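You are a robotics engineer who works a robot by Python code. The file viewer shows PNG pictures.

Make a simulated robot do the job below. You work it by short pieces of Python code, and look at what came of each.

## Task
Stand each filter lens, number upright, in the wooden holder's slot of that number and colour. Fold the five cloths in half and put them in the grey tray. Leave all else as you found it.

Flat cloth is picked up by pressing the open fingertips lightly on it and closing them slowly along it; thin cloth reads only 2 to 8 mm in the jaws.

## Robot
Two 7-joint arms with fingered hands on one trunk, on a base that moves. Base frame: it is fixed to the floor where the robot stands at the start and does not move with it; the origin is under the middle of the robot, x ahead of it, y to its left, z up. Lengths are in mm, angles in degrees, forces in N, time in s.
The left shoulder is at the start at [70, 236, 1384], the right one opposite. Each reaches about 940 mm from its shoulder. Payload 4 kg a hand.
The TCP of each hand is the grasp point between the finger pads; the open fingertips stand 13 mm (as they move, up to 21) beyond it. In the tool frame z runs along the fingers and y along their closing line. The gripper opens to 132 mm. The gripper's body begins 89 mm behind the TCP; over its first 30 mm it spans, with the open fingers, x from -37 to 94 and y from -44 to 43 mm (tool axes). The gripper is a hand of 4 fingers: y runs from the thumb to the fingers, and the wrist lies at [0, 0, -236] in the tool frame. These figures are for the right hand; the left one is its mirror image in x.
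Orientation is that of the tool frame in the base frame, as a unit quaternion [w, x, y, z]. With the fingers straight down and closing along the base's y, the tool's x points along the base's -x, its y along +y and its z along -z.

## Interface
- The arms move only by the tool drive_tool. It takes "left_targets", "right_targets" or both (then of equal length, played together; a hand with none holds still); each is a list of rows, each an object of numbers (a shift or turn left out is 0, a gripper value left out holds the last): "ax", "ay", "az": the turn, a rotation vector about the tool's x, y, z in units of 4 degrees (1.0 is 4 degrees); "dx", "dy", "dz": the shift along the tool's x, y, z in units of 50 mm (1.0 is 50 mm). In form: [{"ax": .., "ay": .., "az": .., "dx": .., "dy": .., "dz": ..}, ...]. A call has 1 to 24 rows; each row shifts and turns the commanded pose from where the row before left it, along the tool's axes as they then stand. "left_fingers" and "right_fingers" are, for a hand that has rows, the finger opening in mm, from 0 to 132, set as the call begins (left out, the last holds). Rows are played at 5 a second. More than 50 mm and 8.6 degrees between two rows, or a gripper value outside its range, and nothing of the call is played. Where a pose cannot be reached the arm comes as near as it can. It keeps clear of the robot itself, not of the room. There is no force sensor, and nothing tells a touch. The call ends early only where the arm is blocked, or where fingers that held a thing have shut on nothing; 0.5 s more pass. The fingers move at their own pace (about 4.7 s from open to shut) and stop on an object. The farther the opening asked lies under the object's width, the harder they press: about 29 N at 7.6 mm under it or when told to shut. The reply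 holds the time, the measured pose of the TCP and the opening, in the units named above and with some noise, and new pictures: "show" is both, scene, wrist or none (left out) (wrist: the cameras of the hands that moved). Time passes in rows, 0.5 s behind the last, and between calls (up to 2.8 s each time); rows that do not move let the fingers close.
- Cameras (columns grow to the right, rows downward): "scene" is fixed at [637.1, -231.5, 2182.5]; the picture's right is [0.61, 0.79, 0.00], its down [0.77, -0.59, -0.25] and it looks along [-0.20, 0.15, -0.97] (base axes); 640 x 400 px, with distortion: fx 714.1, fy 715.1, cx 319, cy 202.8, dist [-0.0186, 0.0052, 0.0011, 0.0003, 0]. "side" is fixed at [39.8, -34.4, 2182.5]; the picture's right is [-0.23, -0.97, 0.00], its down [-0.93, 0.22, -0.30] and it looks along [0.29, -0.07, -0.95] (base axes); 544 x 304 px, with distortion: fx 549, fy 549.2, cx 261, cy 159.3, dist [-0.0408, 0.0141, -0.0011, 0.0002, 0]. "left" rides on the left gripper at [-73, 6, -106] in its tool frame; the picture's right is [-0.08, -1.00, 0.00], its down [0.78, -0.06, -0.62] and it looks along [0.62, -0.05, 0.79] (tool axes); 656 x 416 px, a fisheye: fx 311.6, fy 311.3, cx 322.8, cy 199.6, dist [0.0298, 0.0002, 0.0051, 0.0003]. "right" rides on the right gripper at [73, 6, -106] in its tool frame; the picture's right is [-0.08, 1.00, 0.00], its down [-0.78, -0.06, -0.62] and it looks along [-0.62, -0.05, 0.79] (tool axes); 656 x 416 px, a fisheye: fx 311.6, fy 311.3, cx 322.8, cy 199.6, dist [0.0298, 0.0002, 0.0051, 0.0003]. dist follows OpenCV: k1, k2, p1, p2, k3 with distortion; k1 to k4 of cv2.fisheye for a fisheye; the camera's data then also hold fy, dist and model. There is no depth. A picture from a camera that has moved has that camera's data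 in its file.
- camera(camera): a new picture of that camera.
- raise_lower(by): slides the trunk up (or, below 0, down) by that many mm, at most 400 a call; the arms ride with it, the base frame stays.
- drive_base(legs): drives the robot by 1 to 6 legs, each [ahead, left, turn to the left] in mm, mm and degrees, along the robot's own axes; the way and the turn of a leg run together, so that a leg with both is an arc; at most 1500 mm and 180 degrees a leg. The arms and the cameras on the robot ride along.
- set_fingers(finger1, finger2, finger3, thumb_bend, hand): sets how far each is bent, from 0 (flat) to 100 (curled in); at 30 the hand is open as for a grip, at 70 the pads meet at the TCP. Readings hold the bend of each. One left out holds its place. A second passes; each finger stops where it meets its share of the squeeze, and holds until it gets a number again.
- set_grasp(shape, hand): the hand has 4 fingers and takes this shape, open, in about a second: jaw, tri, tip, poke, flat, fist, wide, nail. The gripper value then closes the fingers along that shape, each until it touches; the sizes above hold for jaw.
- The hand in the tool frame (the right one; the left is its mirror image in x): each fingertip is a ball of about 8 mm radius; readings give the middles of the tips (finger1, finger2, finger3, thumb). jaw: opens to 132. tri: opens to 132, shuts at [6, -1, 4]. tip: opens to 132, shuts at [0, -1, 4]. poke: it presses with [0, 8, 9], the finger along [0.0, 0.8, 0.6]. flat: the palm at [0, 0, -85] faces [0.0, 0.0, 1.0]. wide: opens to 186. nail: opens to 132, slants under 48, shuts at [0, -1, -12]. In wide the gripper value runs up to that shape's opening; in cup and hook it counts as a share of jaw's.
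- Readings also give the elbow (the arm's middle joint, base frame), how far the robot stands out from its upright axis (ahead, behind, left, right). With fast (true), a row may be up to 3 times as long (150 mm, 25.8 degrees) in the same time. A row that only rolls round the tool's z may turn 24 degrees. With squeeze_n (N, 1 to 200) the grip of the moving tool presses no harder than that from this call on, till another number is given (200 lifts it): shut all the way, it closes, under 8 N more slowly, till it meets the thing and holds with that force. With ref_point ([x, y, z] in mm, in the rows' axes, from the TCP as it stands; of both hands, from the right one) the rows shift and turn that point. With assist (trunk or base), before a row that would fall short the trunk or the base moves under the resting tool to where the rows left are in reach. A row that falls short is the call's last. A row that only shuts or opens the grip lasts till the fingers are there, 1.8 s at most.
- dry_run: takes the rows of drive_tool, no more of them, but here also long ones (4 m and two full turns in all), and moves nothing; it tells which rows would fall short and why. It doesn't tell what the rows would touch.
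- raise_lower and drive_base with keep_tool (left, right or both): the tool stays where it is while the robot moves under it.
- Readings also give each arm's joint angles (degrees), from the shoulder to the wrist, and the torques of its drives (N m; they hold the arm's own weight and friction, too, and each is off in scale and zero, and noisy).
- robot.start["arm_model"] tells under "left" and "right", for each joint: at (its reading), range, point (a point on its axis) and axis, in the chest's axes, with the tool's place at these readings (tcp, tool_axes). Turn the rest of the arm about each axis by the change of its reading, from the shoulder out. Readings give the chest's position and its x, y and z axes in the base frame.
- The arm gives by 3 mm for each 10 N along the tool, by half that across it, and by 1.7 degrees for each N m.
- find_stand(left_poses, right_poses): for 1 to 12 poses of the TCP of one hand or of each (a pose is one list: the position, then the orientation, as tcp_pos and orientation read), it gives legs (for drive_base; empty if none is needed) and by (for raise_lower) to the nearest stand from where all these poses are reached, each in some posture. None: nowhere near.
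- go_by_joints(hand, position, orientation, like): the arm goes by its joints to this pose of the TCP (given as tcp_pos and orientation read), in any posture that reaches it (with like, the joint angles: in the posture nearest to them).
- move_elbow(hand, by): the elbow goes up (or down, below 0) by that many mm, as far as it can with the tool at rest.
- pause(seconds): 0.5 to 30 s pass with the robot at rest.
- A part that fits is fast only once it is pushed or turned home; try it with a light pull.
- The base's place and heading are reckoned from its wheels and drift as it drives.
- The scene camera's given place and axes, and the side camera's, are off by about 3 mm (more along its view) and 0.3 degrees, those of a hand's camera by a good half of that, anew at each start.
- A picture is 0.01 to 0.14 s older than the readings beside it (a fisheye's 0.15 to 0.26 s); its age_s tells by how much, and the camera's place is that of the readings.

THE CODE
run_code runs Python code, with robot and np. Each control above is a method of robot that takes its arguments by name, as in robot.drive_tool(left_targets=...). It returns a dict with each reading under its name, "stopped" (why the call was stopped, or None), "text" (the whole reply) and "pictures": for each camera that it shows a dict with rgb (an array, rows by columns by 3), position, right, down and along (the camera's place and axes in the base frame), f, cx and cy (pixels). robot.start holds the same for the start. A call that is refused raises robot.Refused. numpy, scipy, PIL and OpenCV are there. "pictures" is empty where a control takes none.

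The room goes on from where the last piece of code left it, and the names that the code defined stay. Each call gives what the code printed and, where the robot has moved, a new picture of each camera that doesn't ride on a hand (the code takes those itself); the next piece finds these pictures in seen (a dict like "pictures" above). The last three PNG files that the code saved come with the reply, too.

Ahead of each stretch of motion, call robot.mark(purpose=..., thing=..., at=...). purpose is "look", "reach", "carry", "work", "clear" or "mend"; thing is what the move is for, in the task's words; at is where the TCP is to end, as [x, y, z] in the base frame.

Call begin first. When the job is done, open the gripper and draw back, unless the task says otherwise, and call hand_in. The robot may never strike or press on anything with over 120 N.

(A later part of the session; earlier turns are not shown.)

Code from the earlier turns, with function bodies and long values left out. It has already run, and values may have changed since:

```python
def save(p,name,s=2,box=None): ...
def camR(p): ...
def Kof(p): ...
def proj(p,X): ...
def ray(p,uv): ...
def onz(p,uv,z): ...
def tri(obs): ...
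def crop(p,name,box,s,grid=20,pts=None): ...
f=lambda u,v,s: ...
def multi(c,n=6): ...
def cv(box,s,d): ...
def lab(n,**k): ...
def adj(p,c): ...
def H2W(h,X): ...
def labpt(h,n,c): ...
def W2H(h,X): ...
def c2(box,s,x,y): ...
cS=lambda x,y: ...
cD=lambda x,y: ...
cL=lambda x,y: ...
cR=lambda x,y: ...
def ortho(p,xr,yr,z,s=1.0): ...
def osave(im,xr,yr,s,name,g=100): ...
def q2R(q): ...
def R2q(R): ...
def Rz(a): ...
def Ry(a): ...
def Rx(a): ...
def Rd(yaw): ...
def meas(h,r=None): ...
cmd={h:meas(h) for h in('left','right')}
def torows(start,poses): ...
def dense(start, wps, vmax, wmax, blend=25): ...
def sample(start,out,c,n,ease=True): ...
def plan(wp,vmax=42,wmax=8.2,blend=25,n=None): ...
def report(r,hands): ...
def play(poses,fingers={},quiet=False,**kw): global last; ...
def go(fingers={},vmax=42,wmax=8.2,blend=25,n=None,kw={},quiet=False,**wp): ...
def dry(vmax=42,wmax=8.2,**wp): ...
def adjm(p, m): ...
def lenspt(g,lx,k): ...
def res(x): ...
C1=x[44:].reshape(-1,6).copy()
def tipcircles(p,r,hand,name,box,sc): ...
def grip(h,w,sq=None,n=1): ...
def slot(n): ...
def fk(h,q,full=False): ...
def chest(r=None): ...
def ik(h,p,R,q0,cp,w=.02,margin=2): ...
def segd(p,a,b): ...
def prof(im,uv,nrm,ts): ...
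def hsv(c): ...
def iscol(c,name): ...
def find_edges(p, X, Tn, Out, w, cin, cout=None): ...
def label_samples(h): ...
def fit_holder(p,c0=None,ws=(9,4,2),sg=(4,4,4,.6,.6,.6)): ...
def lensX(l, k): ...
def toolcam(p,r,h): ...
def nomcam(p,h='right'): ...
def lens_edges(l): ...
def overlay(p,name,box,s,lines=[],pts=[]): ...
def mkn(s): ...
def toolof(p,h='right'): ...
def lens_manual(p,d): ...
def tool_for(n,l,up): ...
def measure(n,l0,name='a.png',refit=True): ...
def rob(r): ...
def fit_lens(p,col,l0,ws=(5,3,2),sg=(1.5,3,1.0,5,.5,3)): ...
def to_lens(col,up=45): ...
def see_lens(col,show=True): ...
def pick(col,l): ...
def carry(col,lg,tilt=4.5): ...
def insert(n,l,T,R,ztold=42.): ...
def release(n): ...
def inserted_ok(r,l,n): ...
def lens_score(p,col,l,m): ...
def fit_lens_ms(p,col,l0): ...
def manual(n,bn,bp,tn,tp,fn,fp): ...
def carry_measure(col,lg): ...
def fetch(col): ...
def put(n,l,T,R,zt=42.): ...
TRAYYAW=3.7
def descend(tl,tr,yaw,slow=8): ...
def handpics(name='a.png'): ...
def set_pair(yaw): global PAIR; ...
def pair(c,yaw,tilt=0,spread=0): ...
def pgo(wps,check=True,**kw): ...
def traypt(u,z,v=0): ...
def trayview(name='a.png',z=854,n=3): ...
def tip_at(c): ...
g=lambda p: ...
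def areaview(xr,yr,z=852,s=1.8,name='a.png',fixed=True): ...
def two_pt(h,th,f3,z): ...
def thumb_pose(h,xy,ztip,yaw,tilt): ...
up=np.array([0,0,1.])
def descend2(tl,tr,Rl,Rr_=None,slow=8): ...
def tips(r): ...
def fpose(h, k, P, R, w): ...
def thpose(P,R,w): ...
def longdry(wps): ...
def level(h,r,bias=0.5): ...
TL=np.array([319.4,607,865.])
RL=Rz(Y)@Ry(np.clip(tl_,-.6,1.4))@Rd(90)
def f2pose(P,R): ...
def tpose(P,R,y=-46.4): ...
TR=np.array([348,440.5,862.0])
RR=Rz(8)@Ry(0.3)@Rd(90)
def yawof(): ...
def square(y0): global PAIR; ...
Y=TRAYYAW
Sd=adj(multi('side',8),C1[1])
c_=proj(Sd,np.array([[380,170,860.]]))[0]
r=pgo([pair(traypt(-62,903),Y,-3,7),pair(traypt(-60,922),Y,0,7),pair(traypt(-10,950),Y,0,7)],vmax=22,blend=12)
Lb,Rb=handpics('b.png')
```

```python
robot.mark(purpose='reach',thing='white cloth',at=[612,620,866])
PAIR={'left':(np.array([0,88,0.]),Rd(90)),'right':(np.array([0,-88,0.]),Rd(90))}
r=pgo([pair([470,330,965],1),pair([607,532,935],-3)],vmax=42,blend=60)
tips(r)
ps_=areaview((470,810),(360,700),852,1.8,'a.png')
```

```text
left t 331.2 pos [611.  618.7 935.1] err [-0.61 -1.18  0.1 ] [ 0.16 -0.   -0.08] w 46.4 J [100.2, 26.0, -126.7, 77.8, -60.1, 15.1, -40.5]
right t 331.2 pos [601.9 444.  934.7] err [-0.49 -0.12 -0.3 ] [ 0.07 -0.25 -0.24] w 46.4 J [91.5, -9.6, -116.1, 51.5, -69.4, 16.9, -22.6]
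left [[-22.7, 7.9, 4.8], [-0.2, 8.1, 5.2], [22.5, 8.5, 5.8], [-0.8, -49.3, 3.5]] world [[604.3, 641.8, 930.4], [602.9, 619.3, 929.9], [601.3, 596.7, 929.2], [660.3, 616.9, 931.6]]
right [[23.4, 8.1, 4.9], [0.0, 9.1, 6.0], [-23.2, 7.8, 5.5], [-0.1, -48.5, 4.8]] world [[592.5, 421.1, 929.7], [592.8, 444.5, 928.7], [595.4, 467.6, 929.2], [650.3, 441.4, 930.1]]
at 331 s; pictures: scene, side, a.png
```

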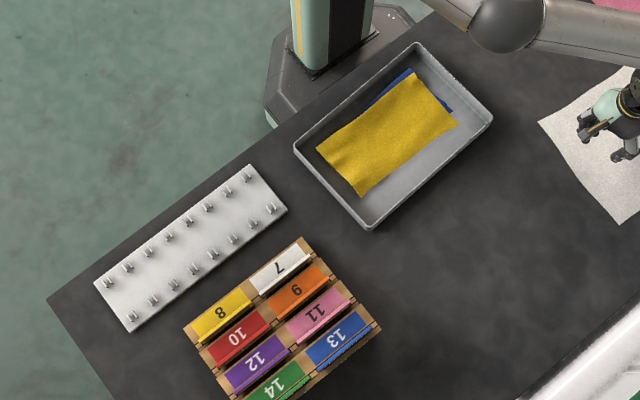

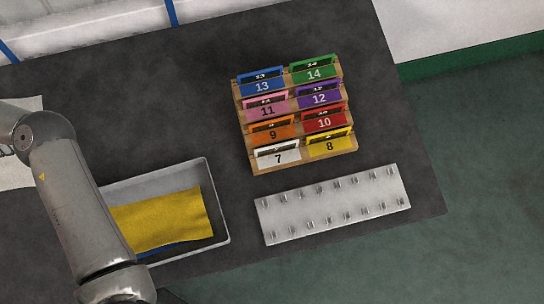

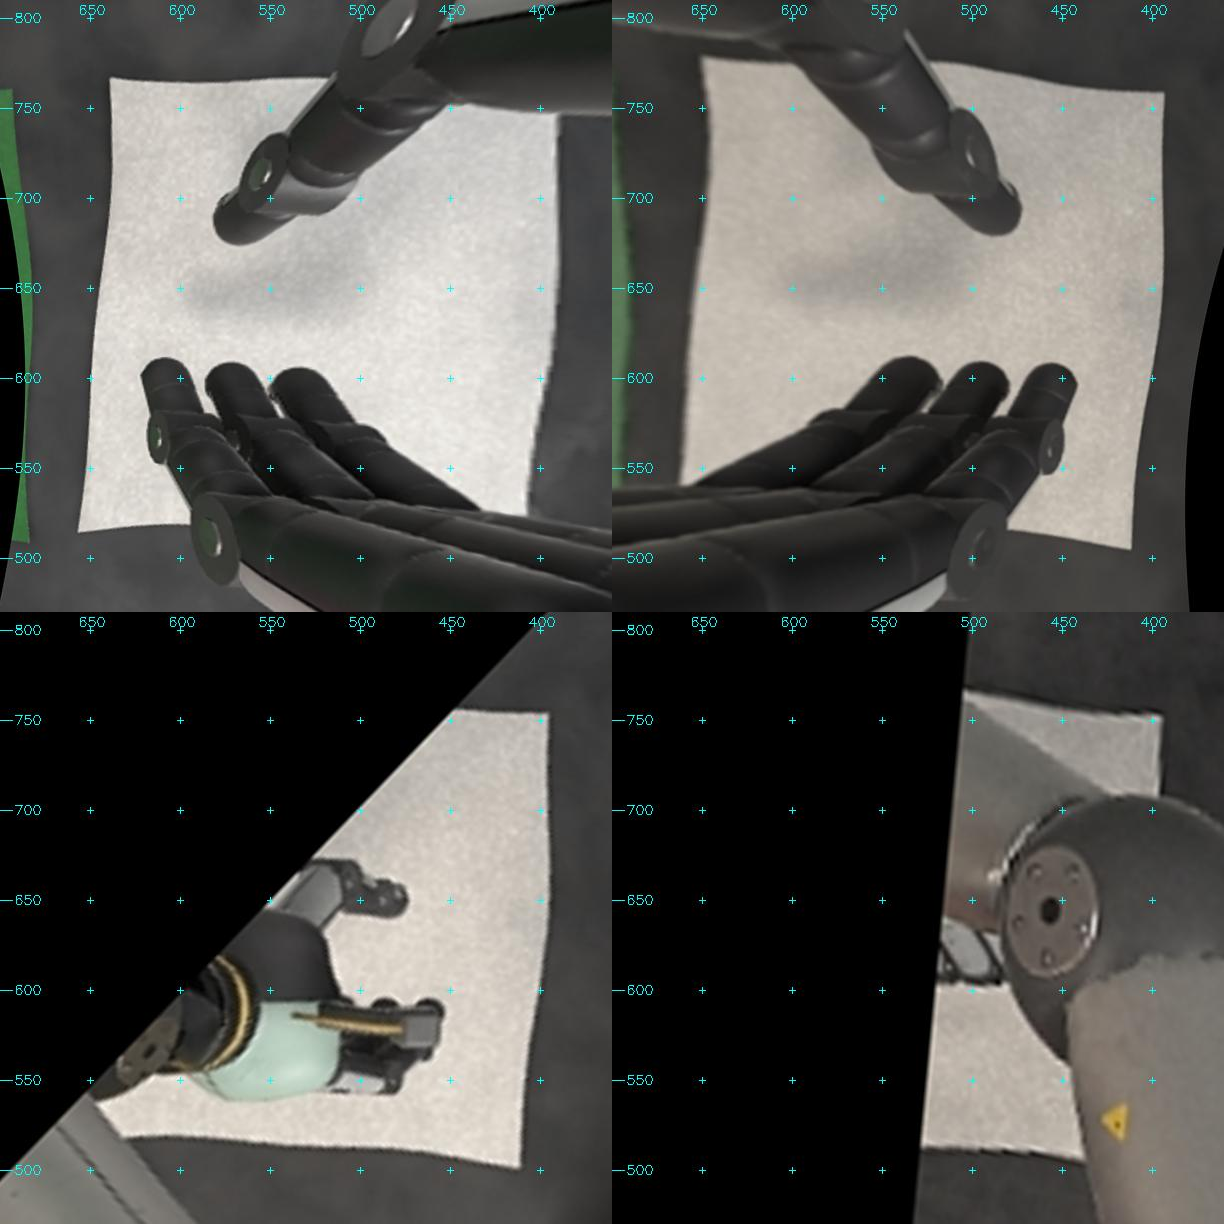

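```python
def touchdown(cl,cr,yaw,zl,zr,tl=.7,tr=.5,back=27):
    global TL,TR,RL,RR
    e=(Rz(yaw)@[1,0,0])[:2]
    TL=np.r_[np.array(cl)-back*e,zl]; TR=np.r_[np.array(cr)-back*e,zr]
    RL=Rz(yaw)@Ry(tl)@Rd(90); RR=Rz(yaw)@Ry(tr)@Rd(90)
    ps=plan({'left':[(TL+up*13,RL)],'right':[(TR+up*13,RR)]},vmax=30)
    for h,t,R in(('left',TL,RL),('right',TR,RR)): ps[h]+=[(t+up*z,R) for z in(7,3,.8,0)]
    r=play(ps); tips(r); return r
r=touchdown((639.5,610),(634.5,433),-4,864.6,862.0)
ps_=areaview((470,810),(360,700),852,1.8,'a.png',fixed=False)
```

```text
left t 333.1 pos [611.7 611.1 868.3] err [-0.87 -0.78  3.7 ] [ 0.13 -0.22  0.03] w 46.1 J [90.3, 22.5, -124.5, 68.5, -58.1, 12.3, -45.0]
right t 333.1 pos [607.1 434.7 865.7] err [-0.47 -0.18  3.7 ] [ 0.06 -0.1  -0.3 ] w 46.1 J [82.9, -14.0, -122.6, 38.2, -64.4, 19.4, -26.8]
left [[-23.1, 6.6, 4.8], [-0.4, 8.0, 4.9], [22.5, 8.5, 5.8], [-0.5, -49.0, 3.1]] world [[606.7, 634.6, 863.6], [603.7, 612.1, 863.5], [601.6, 589.3, 862.5], [660.6, 608.2, 864.8]]
right [[23.3, 7.0, 5.3], [0.5, 8.7, 4.7], [-23.2, 7.8, 5.5], [0.1, -49.7, 3.8]] world [[598.3, 412.0, 860.4], [598.4, 434.9, 861.1], [601.0, 458.4, 860.3], [656.6, 430.9, 861.5]]
at 333 s; pictures: scene, side, a.png
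```

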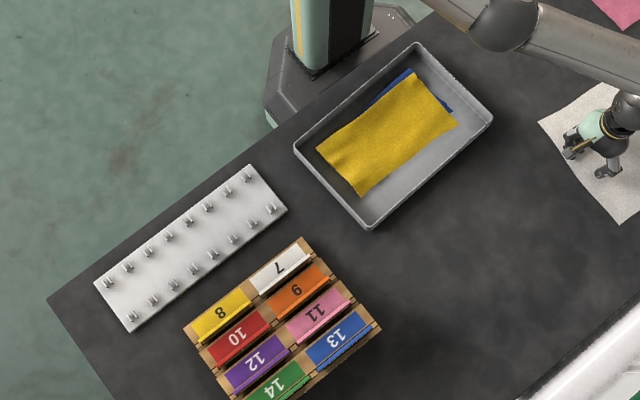

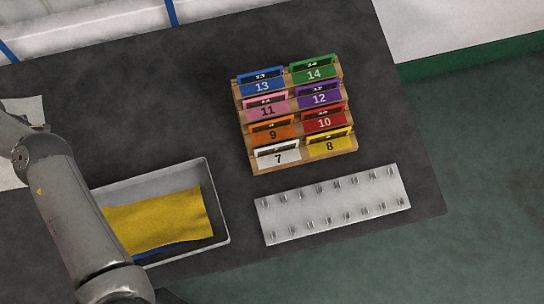

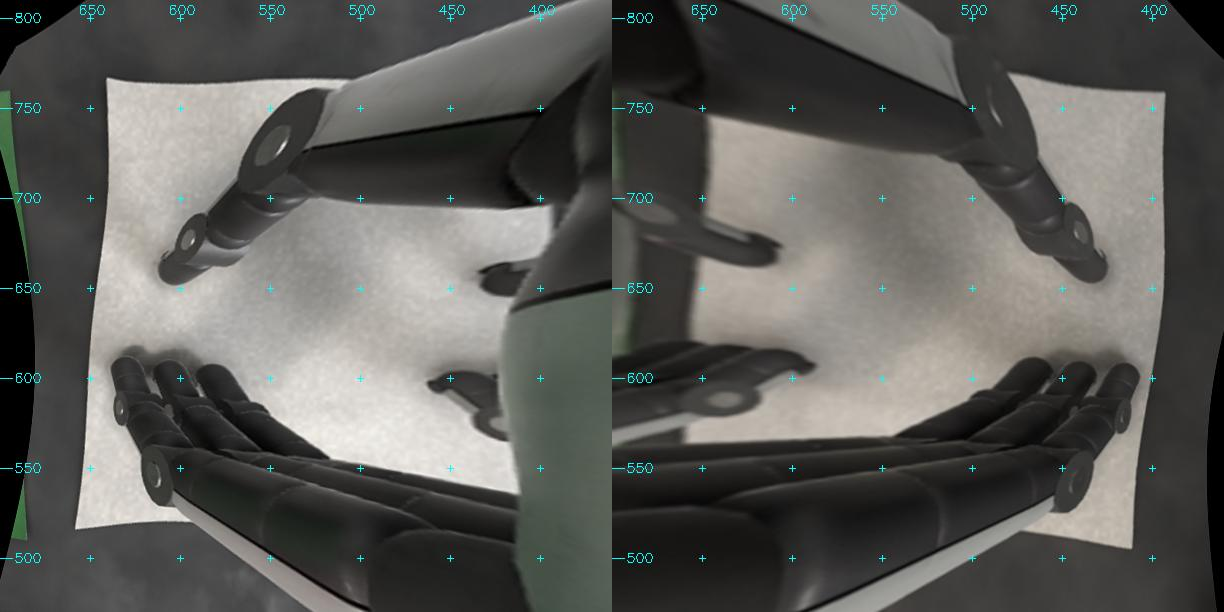

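```python
robot.mark(purpose='work',thing='white cloth',at=[float(v) for v in TL])
r=robot.set_fingers(thumb_bend=60,hand='left'); print(r['time_s'],r['left_bend'])
r=robot.set_fingers(thumb_bend=73,hand='right'); print(r['time_s'],r['right_bend']); last=r
tips(r); report(r,cmd.keys())
ps_=areaview((470,810),(360,700),852,1.8,'a.png',fixed=False); Lb,Rb=handpics('b.png')
```

```text
334.1 [70.0, 69.0, 70.0, 58.0]
335.3 [71.0, 70.0, 70.0, 69.0]
left [[-22.7, 7.7, 5.7], [0.6, 10.3, 6.2], [22.5, 8.5, 5.8], [0.0, -32.2, 3.3]] world [[608.7, 634.0, 863.5], [604.5, 610.9, 863.0], [604.8, 589.0, 863.4], [646.9, 608.6, 865.9]]
right [[23.3, 7.0, 5.3], [0.5, 8.7, 4.7], [-23.2, 7.8, 5.5], [0.2, -9.6, 2.6]] world [[602.1, 411.8, 860.2], [602.2, 434.7, 860.9], [604.9, 458.3, 860.1], [620.5, 433.6, 863.0]]
left t 335.3 pos [614.8 610.8 869.2] err [ 2.23 -1.08  4.6 ] [ 0.04 -0.62  0.03] w 31.0 J [90.5, 22.8, -124.3, 68.8, -57.9, 11.9, -44.9]
right t 335.3 pos [610.9 434.5 865.6] err [ 3.33 -0.38  3.6 ] [ 0.12 -0.67 -0.46] w 13.7 J [83.1, -13.8, -122.4, 38.6, -64.1, 18.7, -26.6]
at 335 s; pictures: scene, side, a.png, b.png
```

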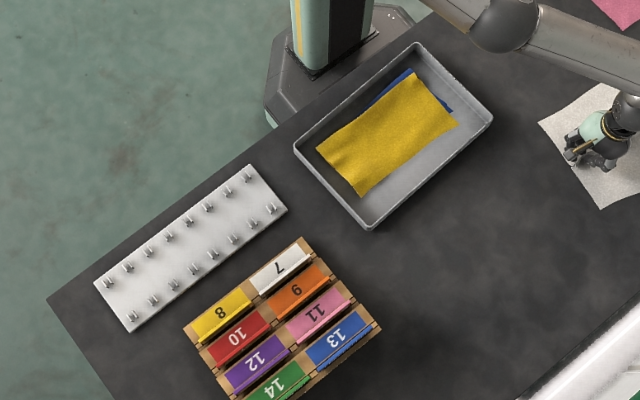

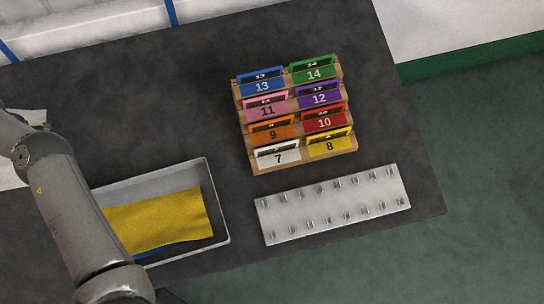

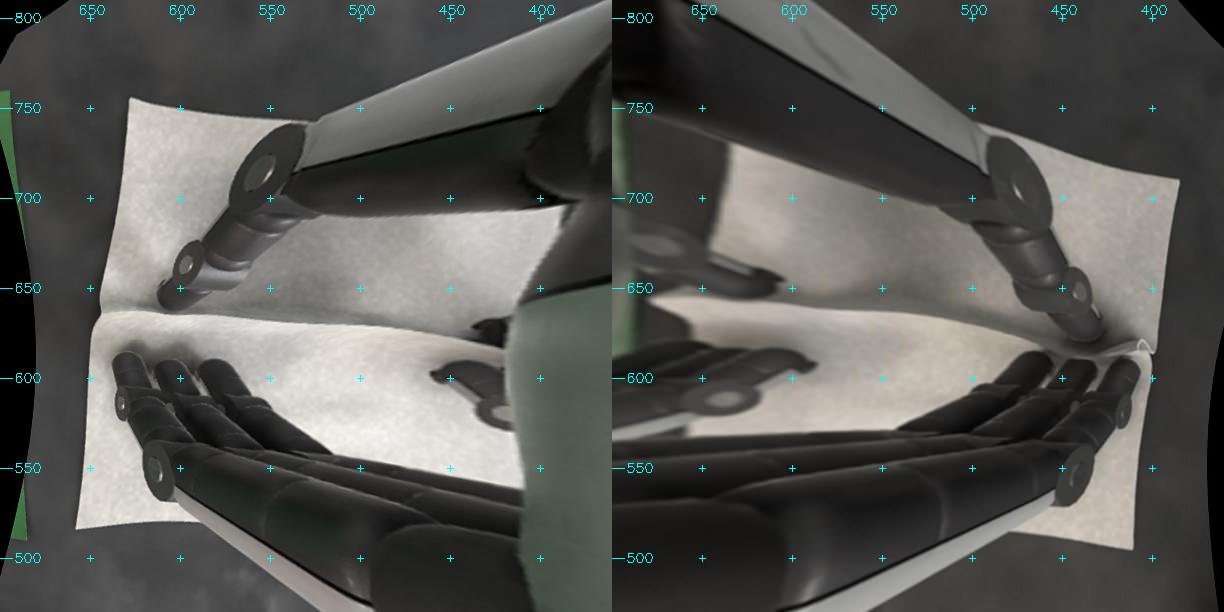

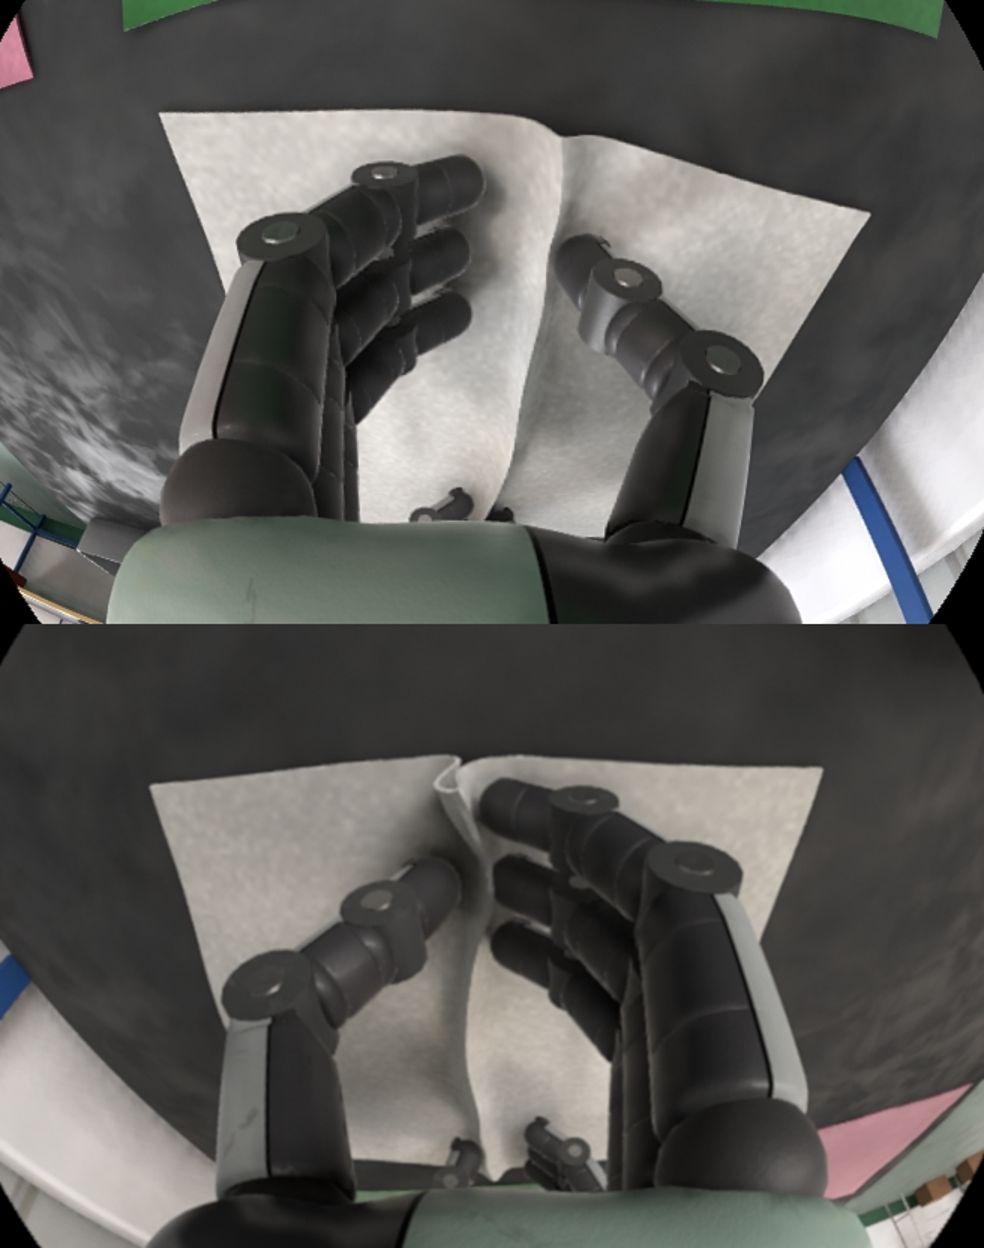

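```python
r=robot.set_fingers(thumb_bend=73,hand='left'); print(r['time_s'],r['left_bend']); last=r
tips(r); report(r,cmd.keys())
ps_=areaview((470,810),(360,700),852,1.8,'a.png',fixed=False); Lb,Rb=handpics('b.png')
```

```text
336.2 [70.0, 70.0, 70.0, 69.0]
left [[-23.4, 7.5, 5.2], [-0.3, 6.9, 4.8], [22.5, 8.5, 5.8], [0.0, -10.3, 3.3]] world [[609.5, 634.1, 863.4], [608.5, 611.0, 863.8], [605.3, 588.3, 862.8], [625.7, 609.5, 865.3]]
right [[23.3, 7.0, 5.3], [0.5, 8.7, 4.7], [-23.2, 7.8, 5.5], [0.2, -9.6, 2.6]] world [[602.3, 411.8, 860.3], [602.4, 434.7, 860.9], [605.1, 458.2, 860.1], [620.7, 433.6, 863.0]]
left t 336.2 pos [615.4 610.2 868.6] err [ 2.83 -1.68  4.  ] [-0.04 -0.54  0.03] w 13.7 J [90.4, 22.8, -124.3, 68.8, -57.8, 11.9, -44.9]
right t 336.2 pos [611.1 434.5 865.6] err [ 3.53 -0.38  3.6 ] [ 0.05 -0.42 -0.46] w 13.7 J [83.1, -13.9, -122.4, 38.5, -64.3, 19.0, -26.6]
at 336 s; pictures: scene, side, a.png, b.png
```

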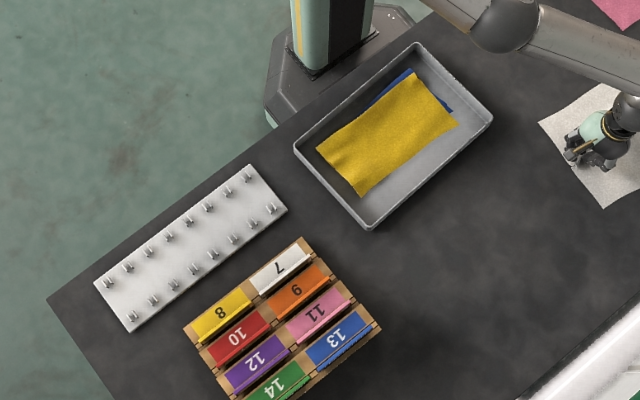

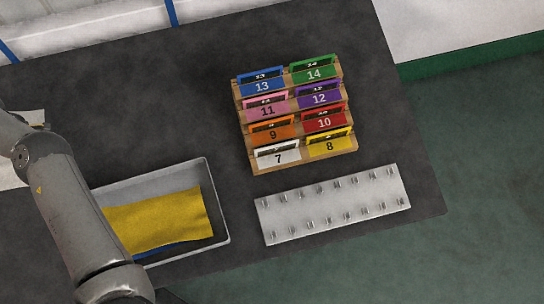

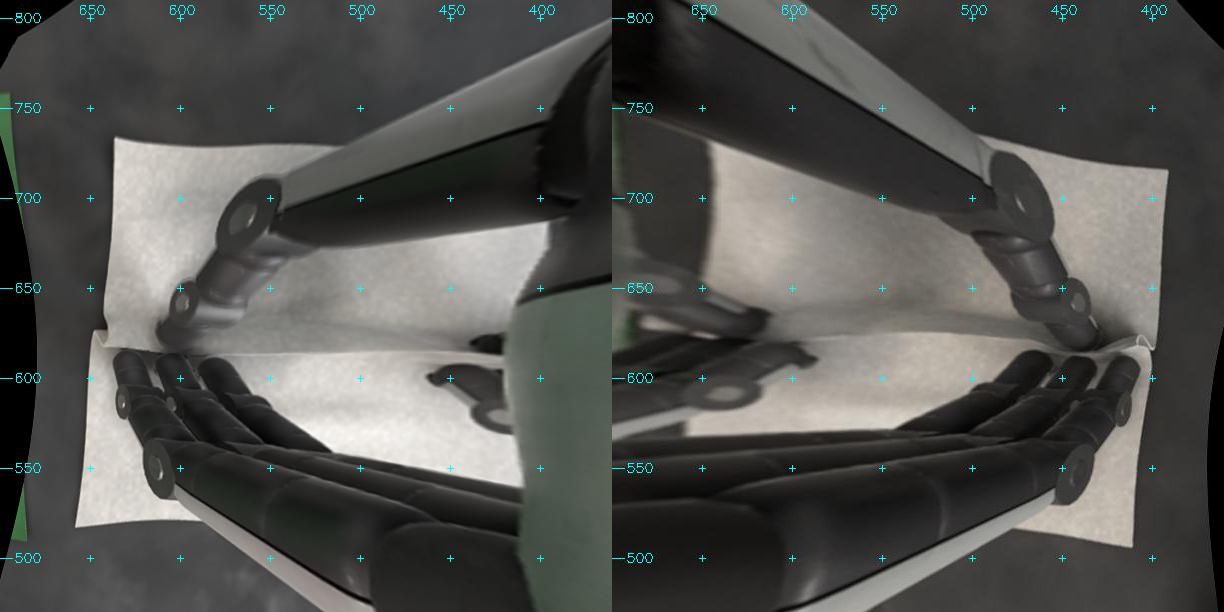

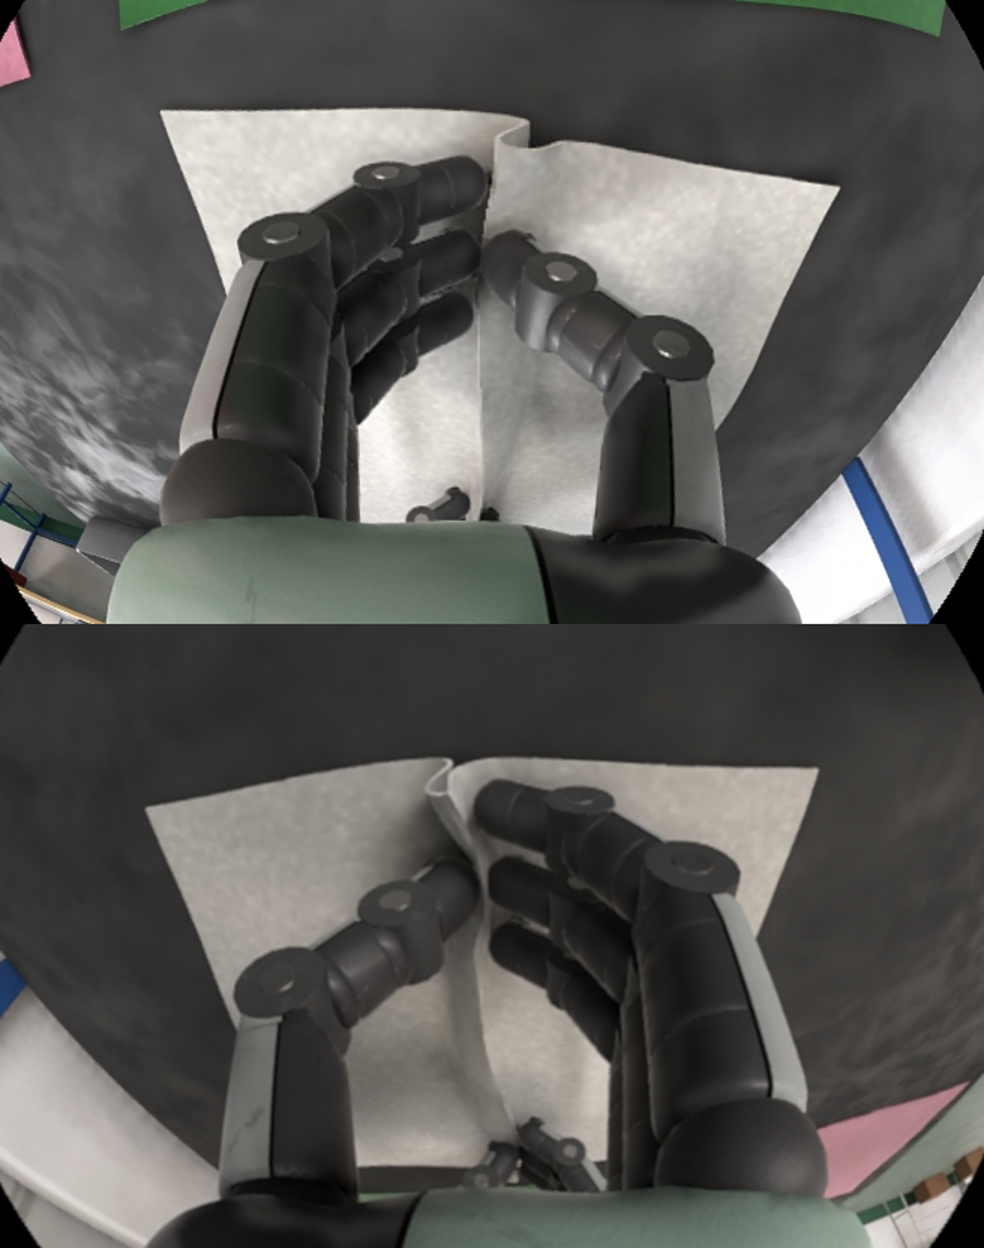

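```python
Lb,Rb=multi('left',6),multi('right',6)
crop(Lb,'a.png',(240,60,420,270),5); crop(Rb,'b.png',(300,300,400,360),9)
```

```text
at 336 s; pictures: a.png, b.png
```

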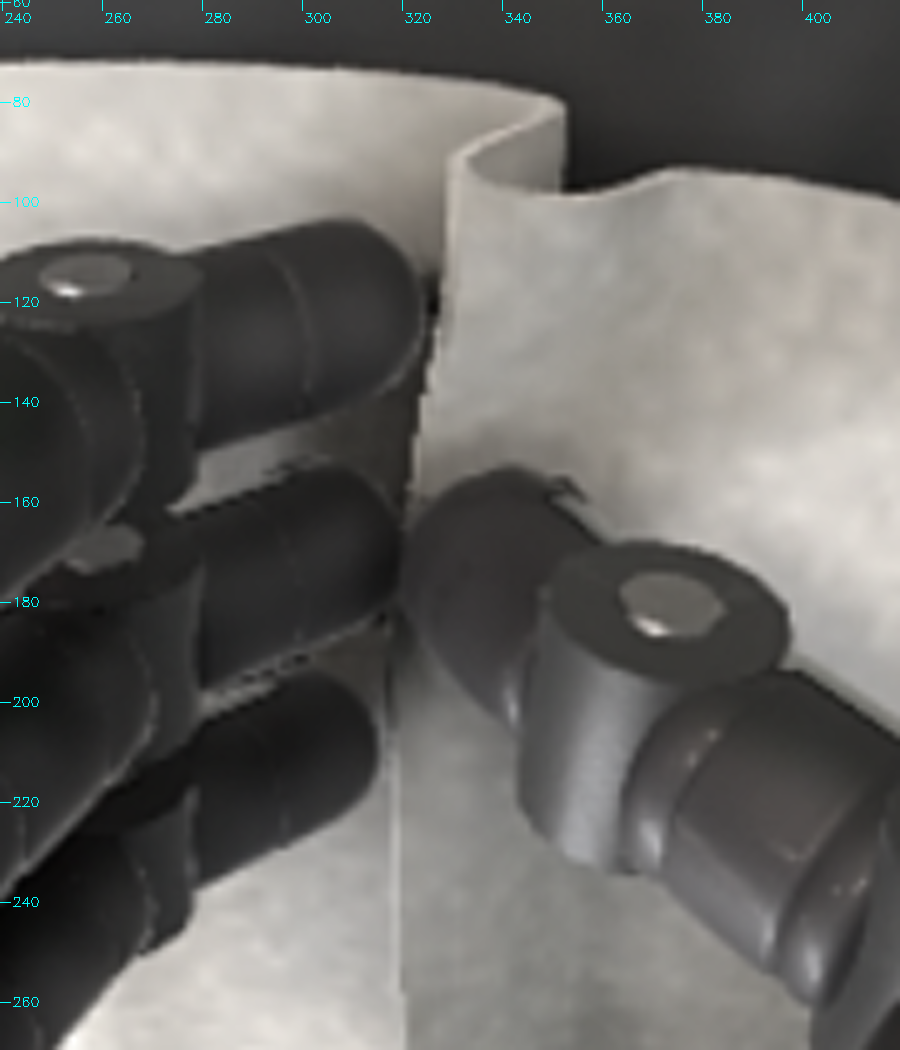

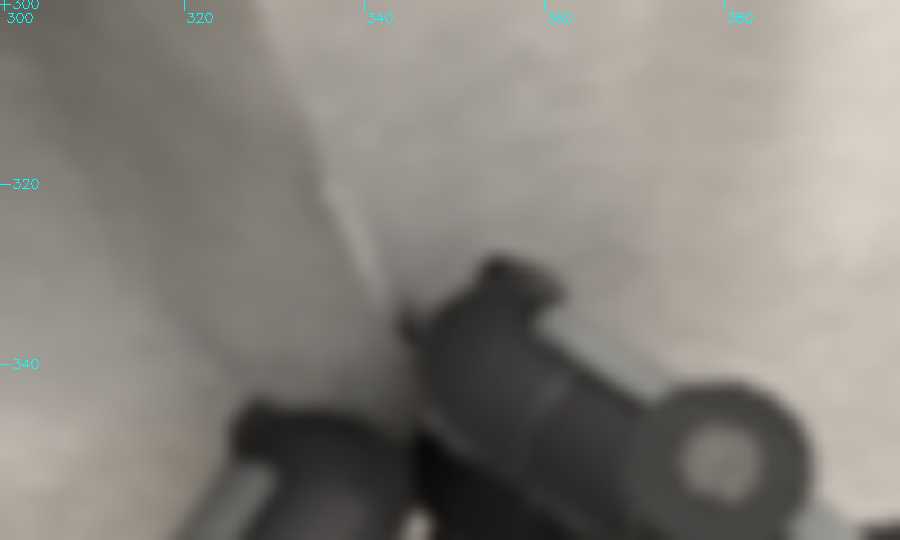

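```python
robot.mark(purpose='mend',thing='white cloth',at=[float(v) for v in TL+[12,-1,0]])
r=play({'left':[(TL+up*z,RL) for z in(8,18,25)]},quiet=True)
ps_=areaview((470,810),(360,700),852,1.8,'c.png',fixed=False)
r=robot.set_fingers(thumb_bend=58,hand='left'); last=r; tips(r)
ps_=areaview((470,810),(360,700),852,1.8,'a.png',fixed=False); Lb=multi('left',5); crop(Lb,'b.png',(240,40,420,270),4)
```

```text
left [[-23.1, 7.7, 5.4], [0.1, 7.8, 5.5], [22.5, 8.5, 5.8], [0.3, -30.3, 3.9]] world [[605.9, 634.6, 884.0], [604.2, 611.5, 883.9], [601.9, 589.2, 883.5], [642.2, 608.6, 885.1]]
right [[23.3, 7.0, 5.3], [0.5, 8.7, 4.7], [-23.2, 7.8, 5.5], [0.2, -9.6, 2.6]] world [[602.3, 411.9, 860.3], [602.4, 434.8, 860.9], [605.1, 458.3, 860.1], [620.7, 433.7, 863.0]]
at 338 s; pictures: scene, side, c.png, a.png, b.png
```

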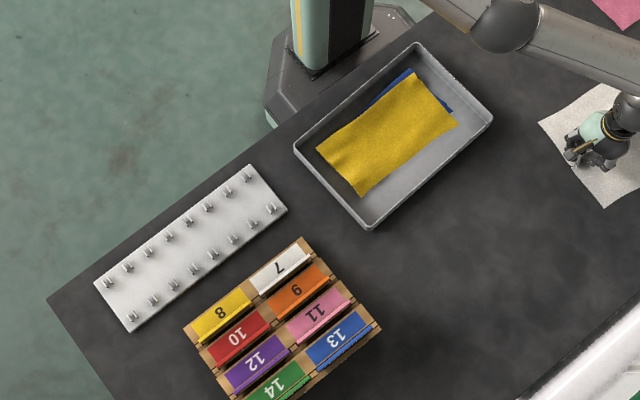

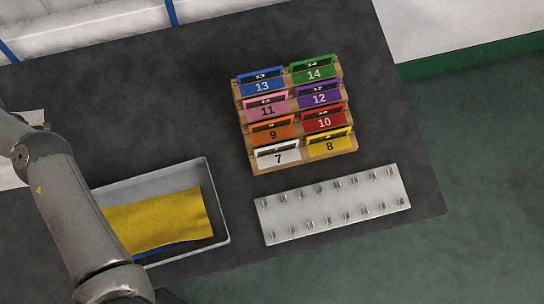

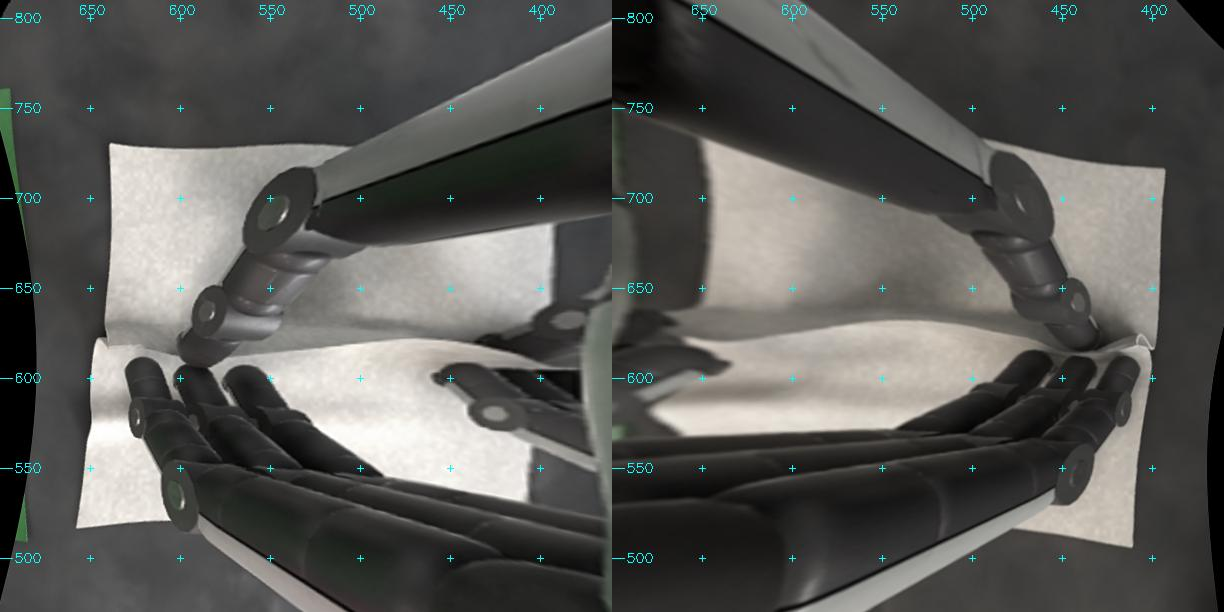

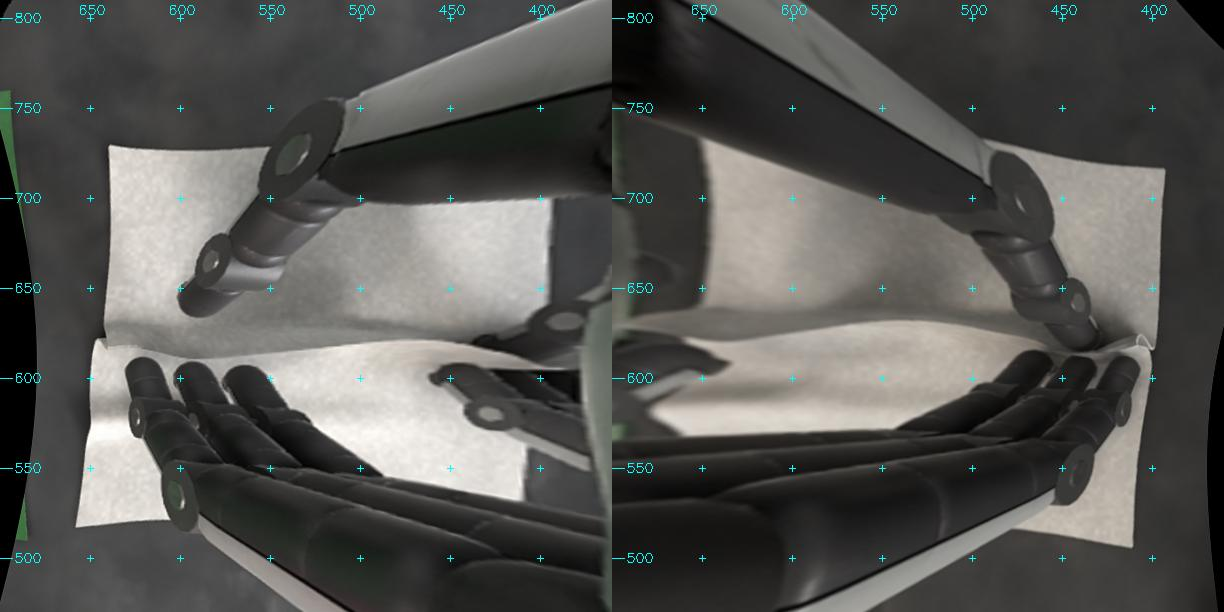

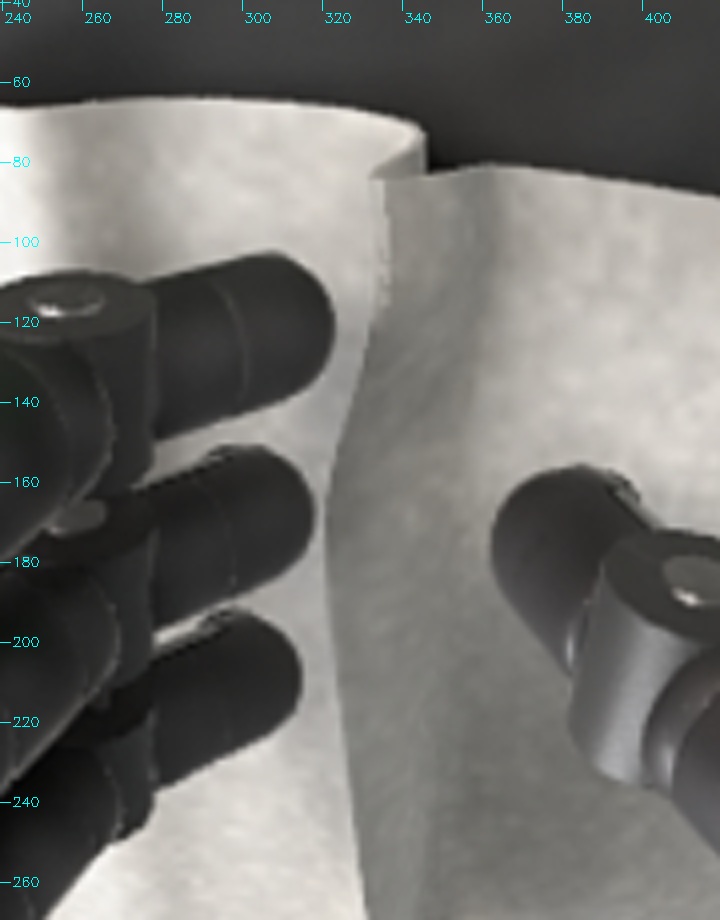

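```python
A=TL+[-3,0,0]; B=TL+[8.5,-.6,0]
r=play({'left':[(A+up*16,RL),(A+up*8,RL),(A+up*5.5+[2,0,0],RL),(A+up*5.2+[7,0,0],RL),(B+up*5,RL),(B+up*2,RL),(B+up*.3,RL)]}); tips(r)
TL=B+up*.3
robot.mark(purpose='work',thing='white cloth',at=[float(v) for v in TL])
r=robot.set_fingers(thumb_bend=73,hand='left'); last=r; tips(r); report(r,['left'])
ps_=areaview((470,810),(360,700),852,1.8,'a.png',fixed=False); Lb=multi('left',5); crop(Lb,'b.png',(240,40,420,270),4)
```

```text
left t 339.9 pos [619.9 609.7 869. ] err [-1.17 -1.58  4.1 ] [ 0.05 -0.13  0.03] w 29.9 J [89.9, 21.6, -124.1, 66.0, -58.5, 13.3, -46.0]
left [[-23.1, 7.7, 5.4], [0.1, 7.8, 5.5], [22.5, 8.5, 5.8], [0.1, -31.6, 2.9]] world [[613.8, 633.3, 863.7], [612.1, 610.2, 863.6], [609.8, 587.9, 863.3], [651.4, 607.4, 865.8]]
right [[23.3, 7.0, 5.3], [0.5, 8.7, 4.7], [-23.2, 7.8, 5.5], [0.2, -9.6, 2.6]] world [[601.8, 411.8, 860.2], [601.9, 434.7, 860.9], [604.6, 458.3, 860.2], [620.2, 433.6, 863.0]]
left [[-22.9, 7.0, 5.1], [0.0, 8.2, 5.8], [22.5, 8.5, 5.8], [-0.6, -10.0, 3.1]] world [[617.2, 633.0, 863.3], [614.5, 610.3, 862.6], [612.7, 587.8, 862.7], [632.7, 609.6, 865.2]]
right [[23.3, 7.0, 5.3], [0.5, 8.7, 4.7], [-23.2, 7.8, 5.5], [0.2, -9.6, 2.6]] world [[602.0, 411.8, 860.3], [602.1, 434.7, 860.9], [604.8, 458.2, 860.1], [620.4, 433.6, 863.0]]
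left t 341.0 pos [622.7 609.7 868.4] err [ 1.63 -1.58  3.5 ] [-0.04 -0.37  0.11] w 14.0 J [89.9, 21.5, -124.1, 65.9, -58.3, 13.2, -46.1]
at 342 s; pictures: scene, side, a.png, b.png
```

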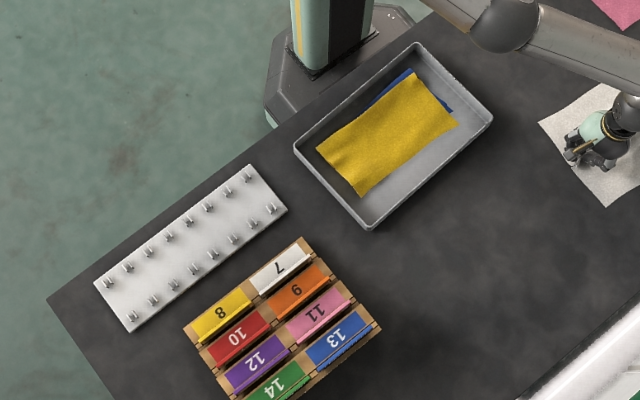

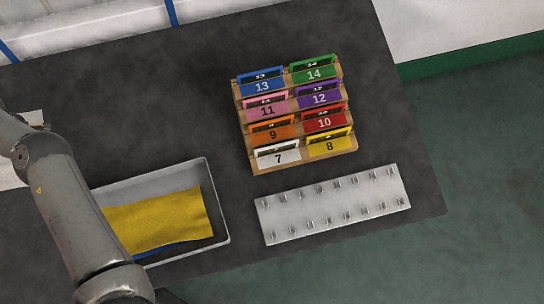

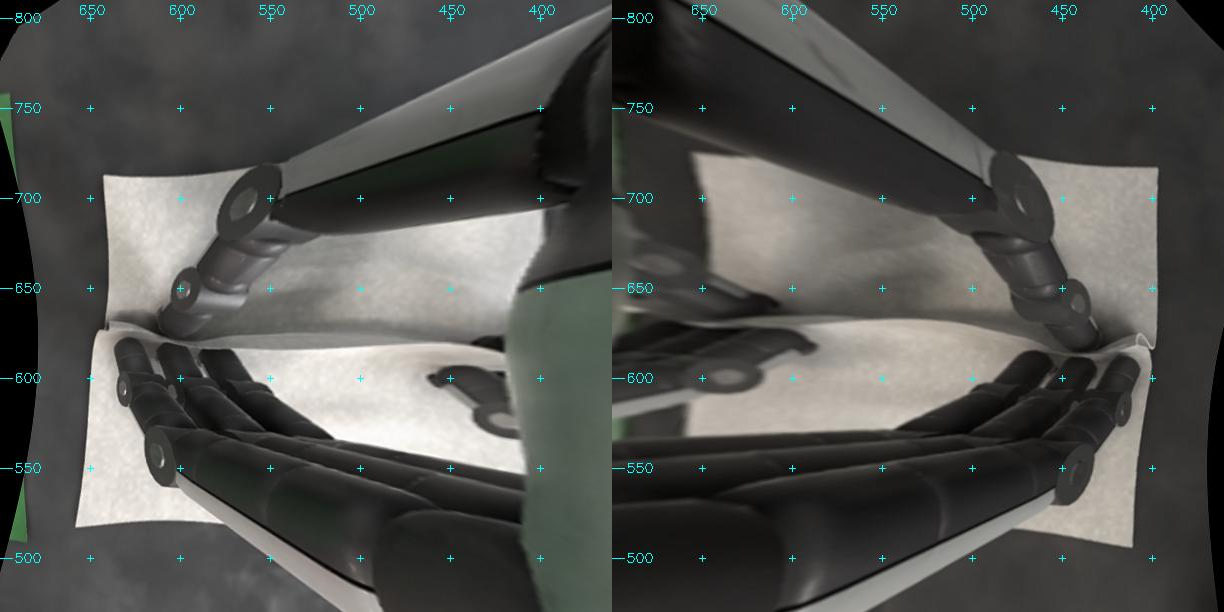

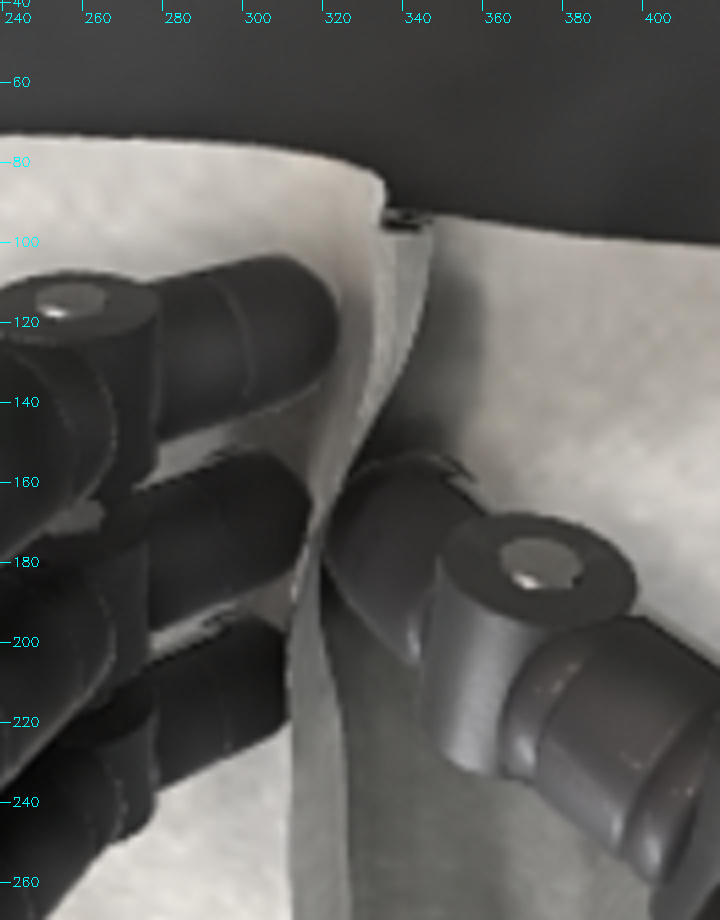

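```python
y0=yawof(); c=set_pair(y0); print(c,y0,np.linalg.norm(cmd['left'][0]-cmd['right'][0]))
square(y0); Y=TRAYYAW
robot.mark(purpose='carry',thing='white cloth',at=[float(v) for v in traypt(66,1008)])
r=pgo([pair(c+[0,0,70],y0,0,1),pair(c+[-25,-35,150],-2,0,2),pair(traypt(66,1010),Y,0,2)],vmax=32,blend=35)
tips(r)
Lb,Rb=handpics('b.png')
```

```text
[614.32 523.08 863.45] -4.376350389484147 176.9395942122621
left t 346.2 pos [ 411.5  250.4 1011. ] err [-0.59 -1.13  0.  ] [ 0.16  0.01 -0.05] w 13.0 J [104.5, -12.2, -107.3, 90.2, -69.5, 14.0, 16.2]
right t 346.2 pos [ 422.6   71.8 1007.8] err [-1.04 -1.19 -1.2 ] [ 0.16  0.01 -0.21] w 12.2 J [113.9, 62.0, -122.8, 124.1, -74.4, 2.6, -33.9]
left [[-22.9, 7.9, 5.0], [0.2, 10.8, 6.0], [22.5, 8.5, 5.8], [0.6, -8.0, 1.9]] world [[402.2, 272.8, 1006.1], [400.7, 249.5, 1005.0], [404.4, 227.4, 1005.1], [419.5, 250.3, 1009.1]]
right [[23.2, 7.7, 5.4], [0.5, 10.8, 6.4], [-23.2, 7.8, 5.5], [0.2, -7.5, 1.5]] world [[416.3, 48.2, 1002.3], [411.8, 70.7, 1001.4], [413.4, 94.5, 1002.4], [430.1, 72.1, 1006.3]]
at 346 s; pictures: scene, side, b.png
```

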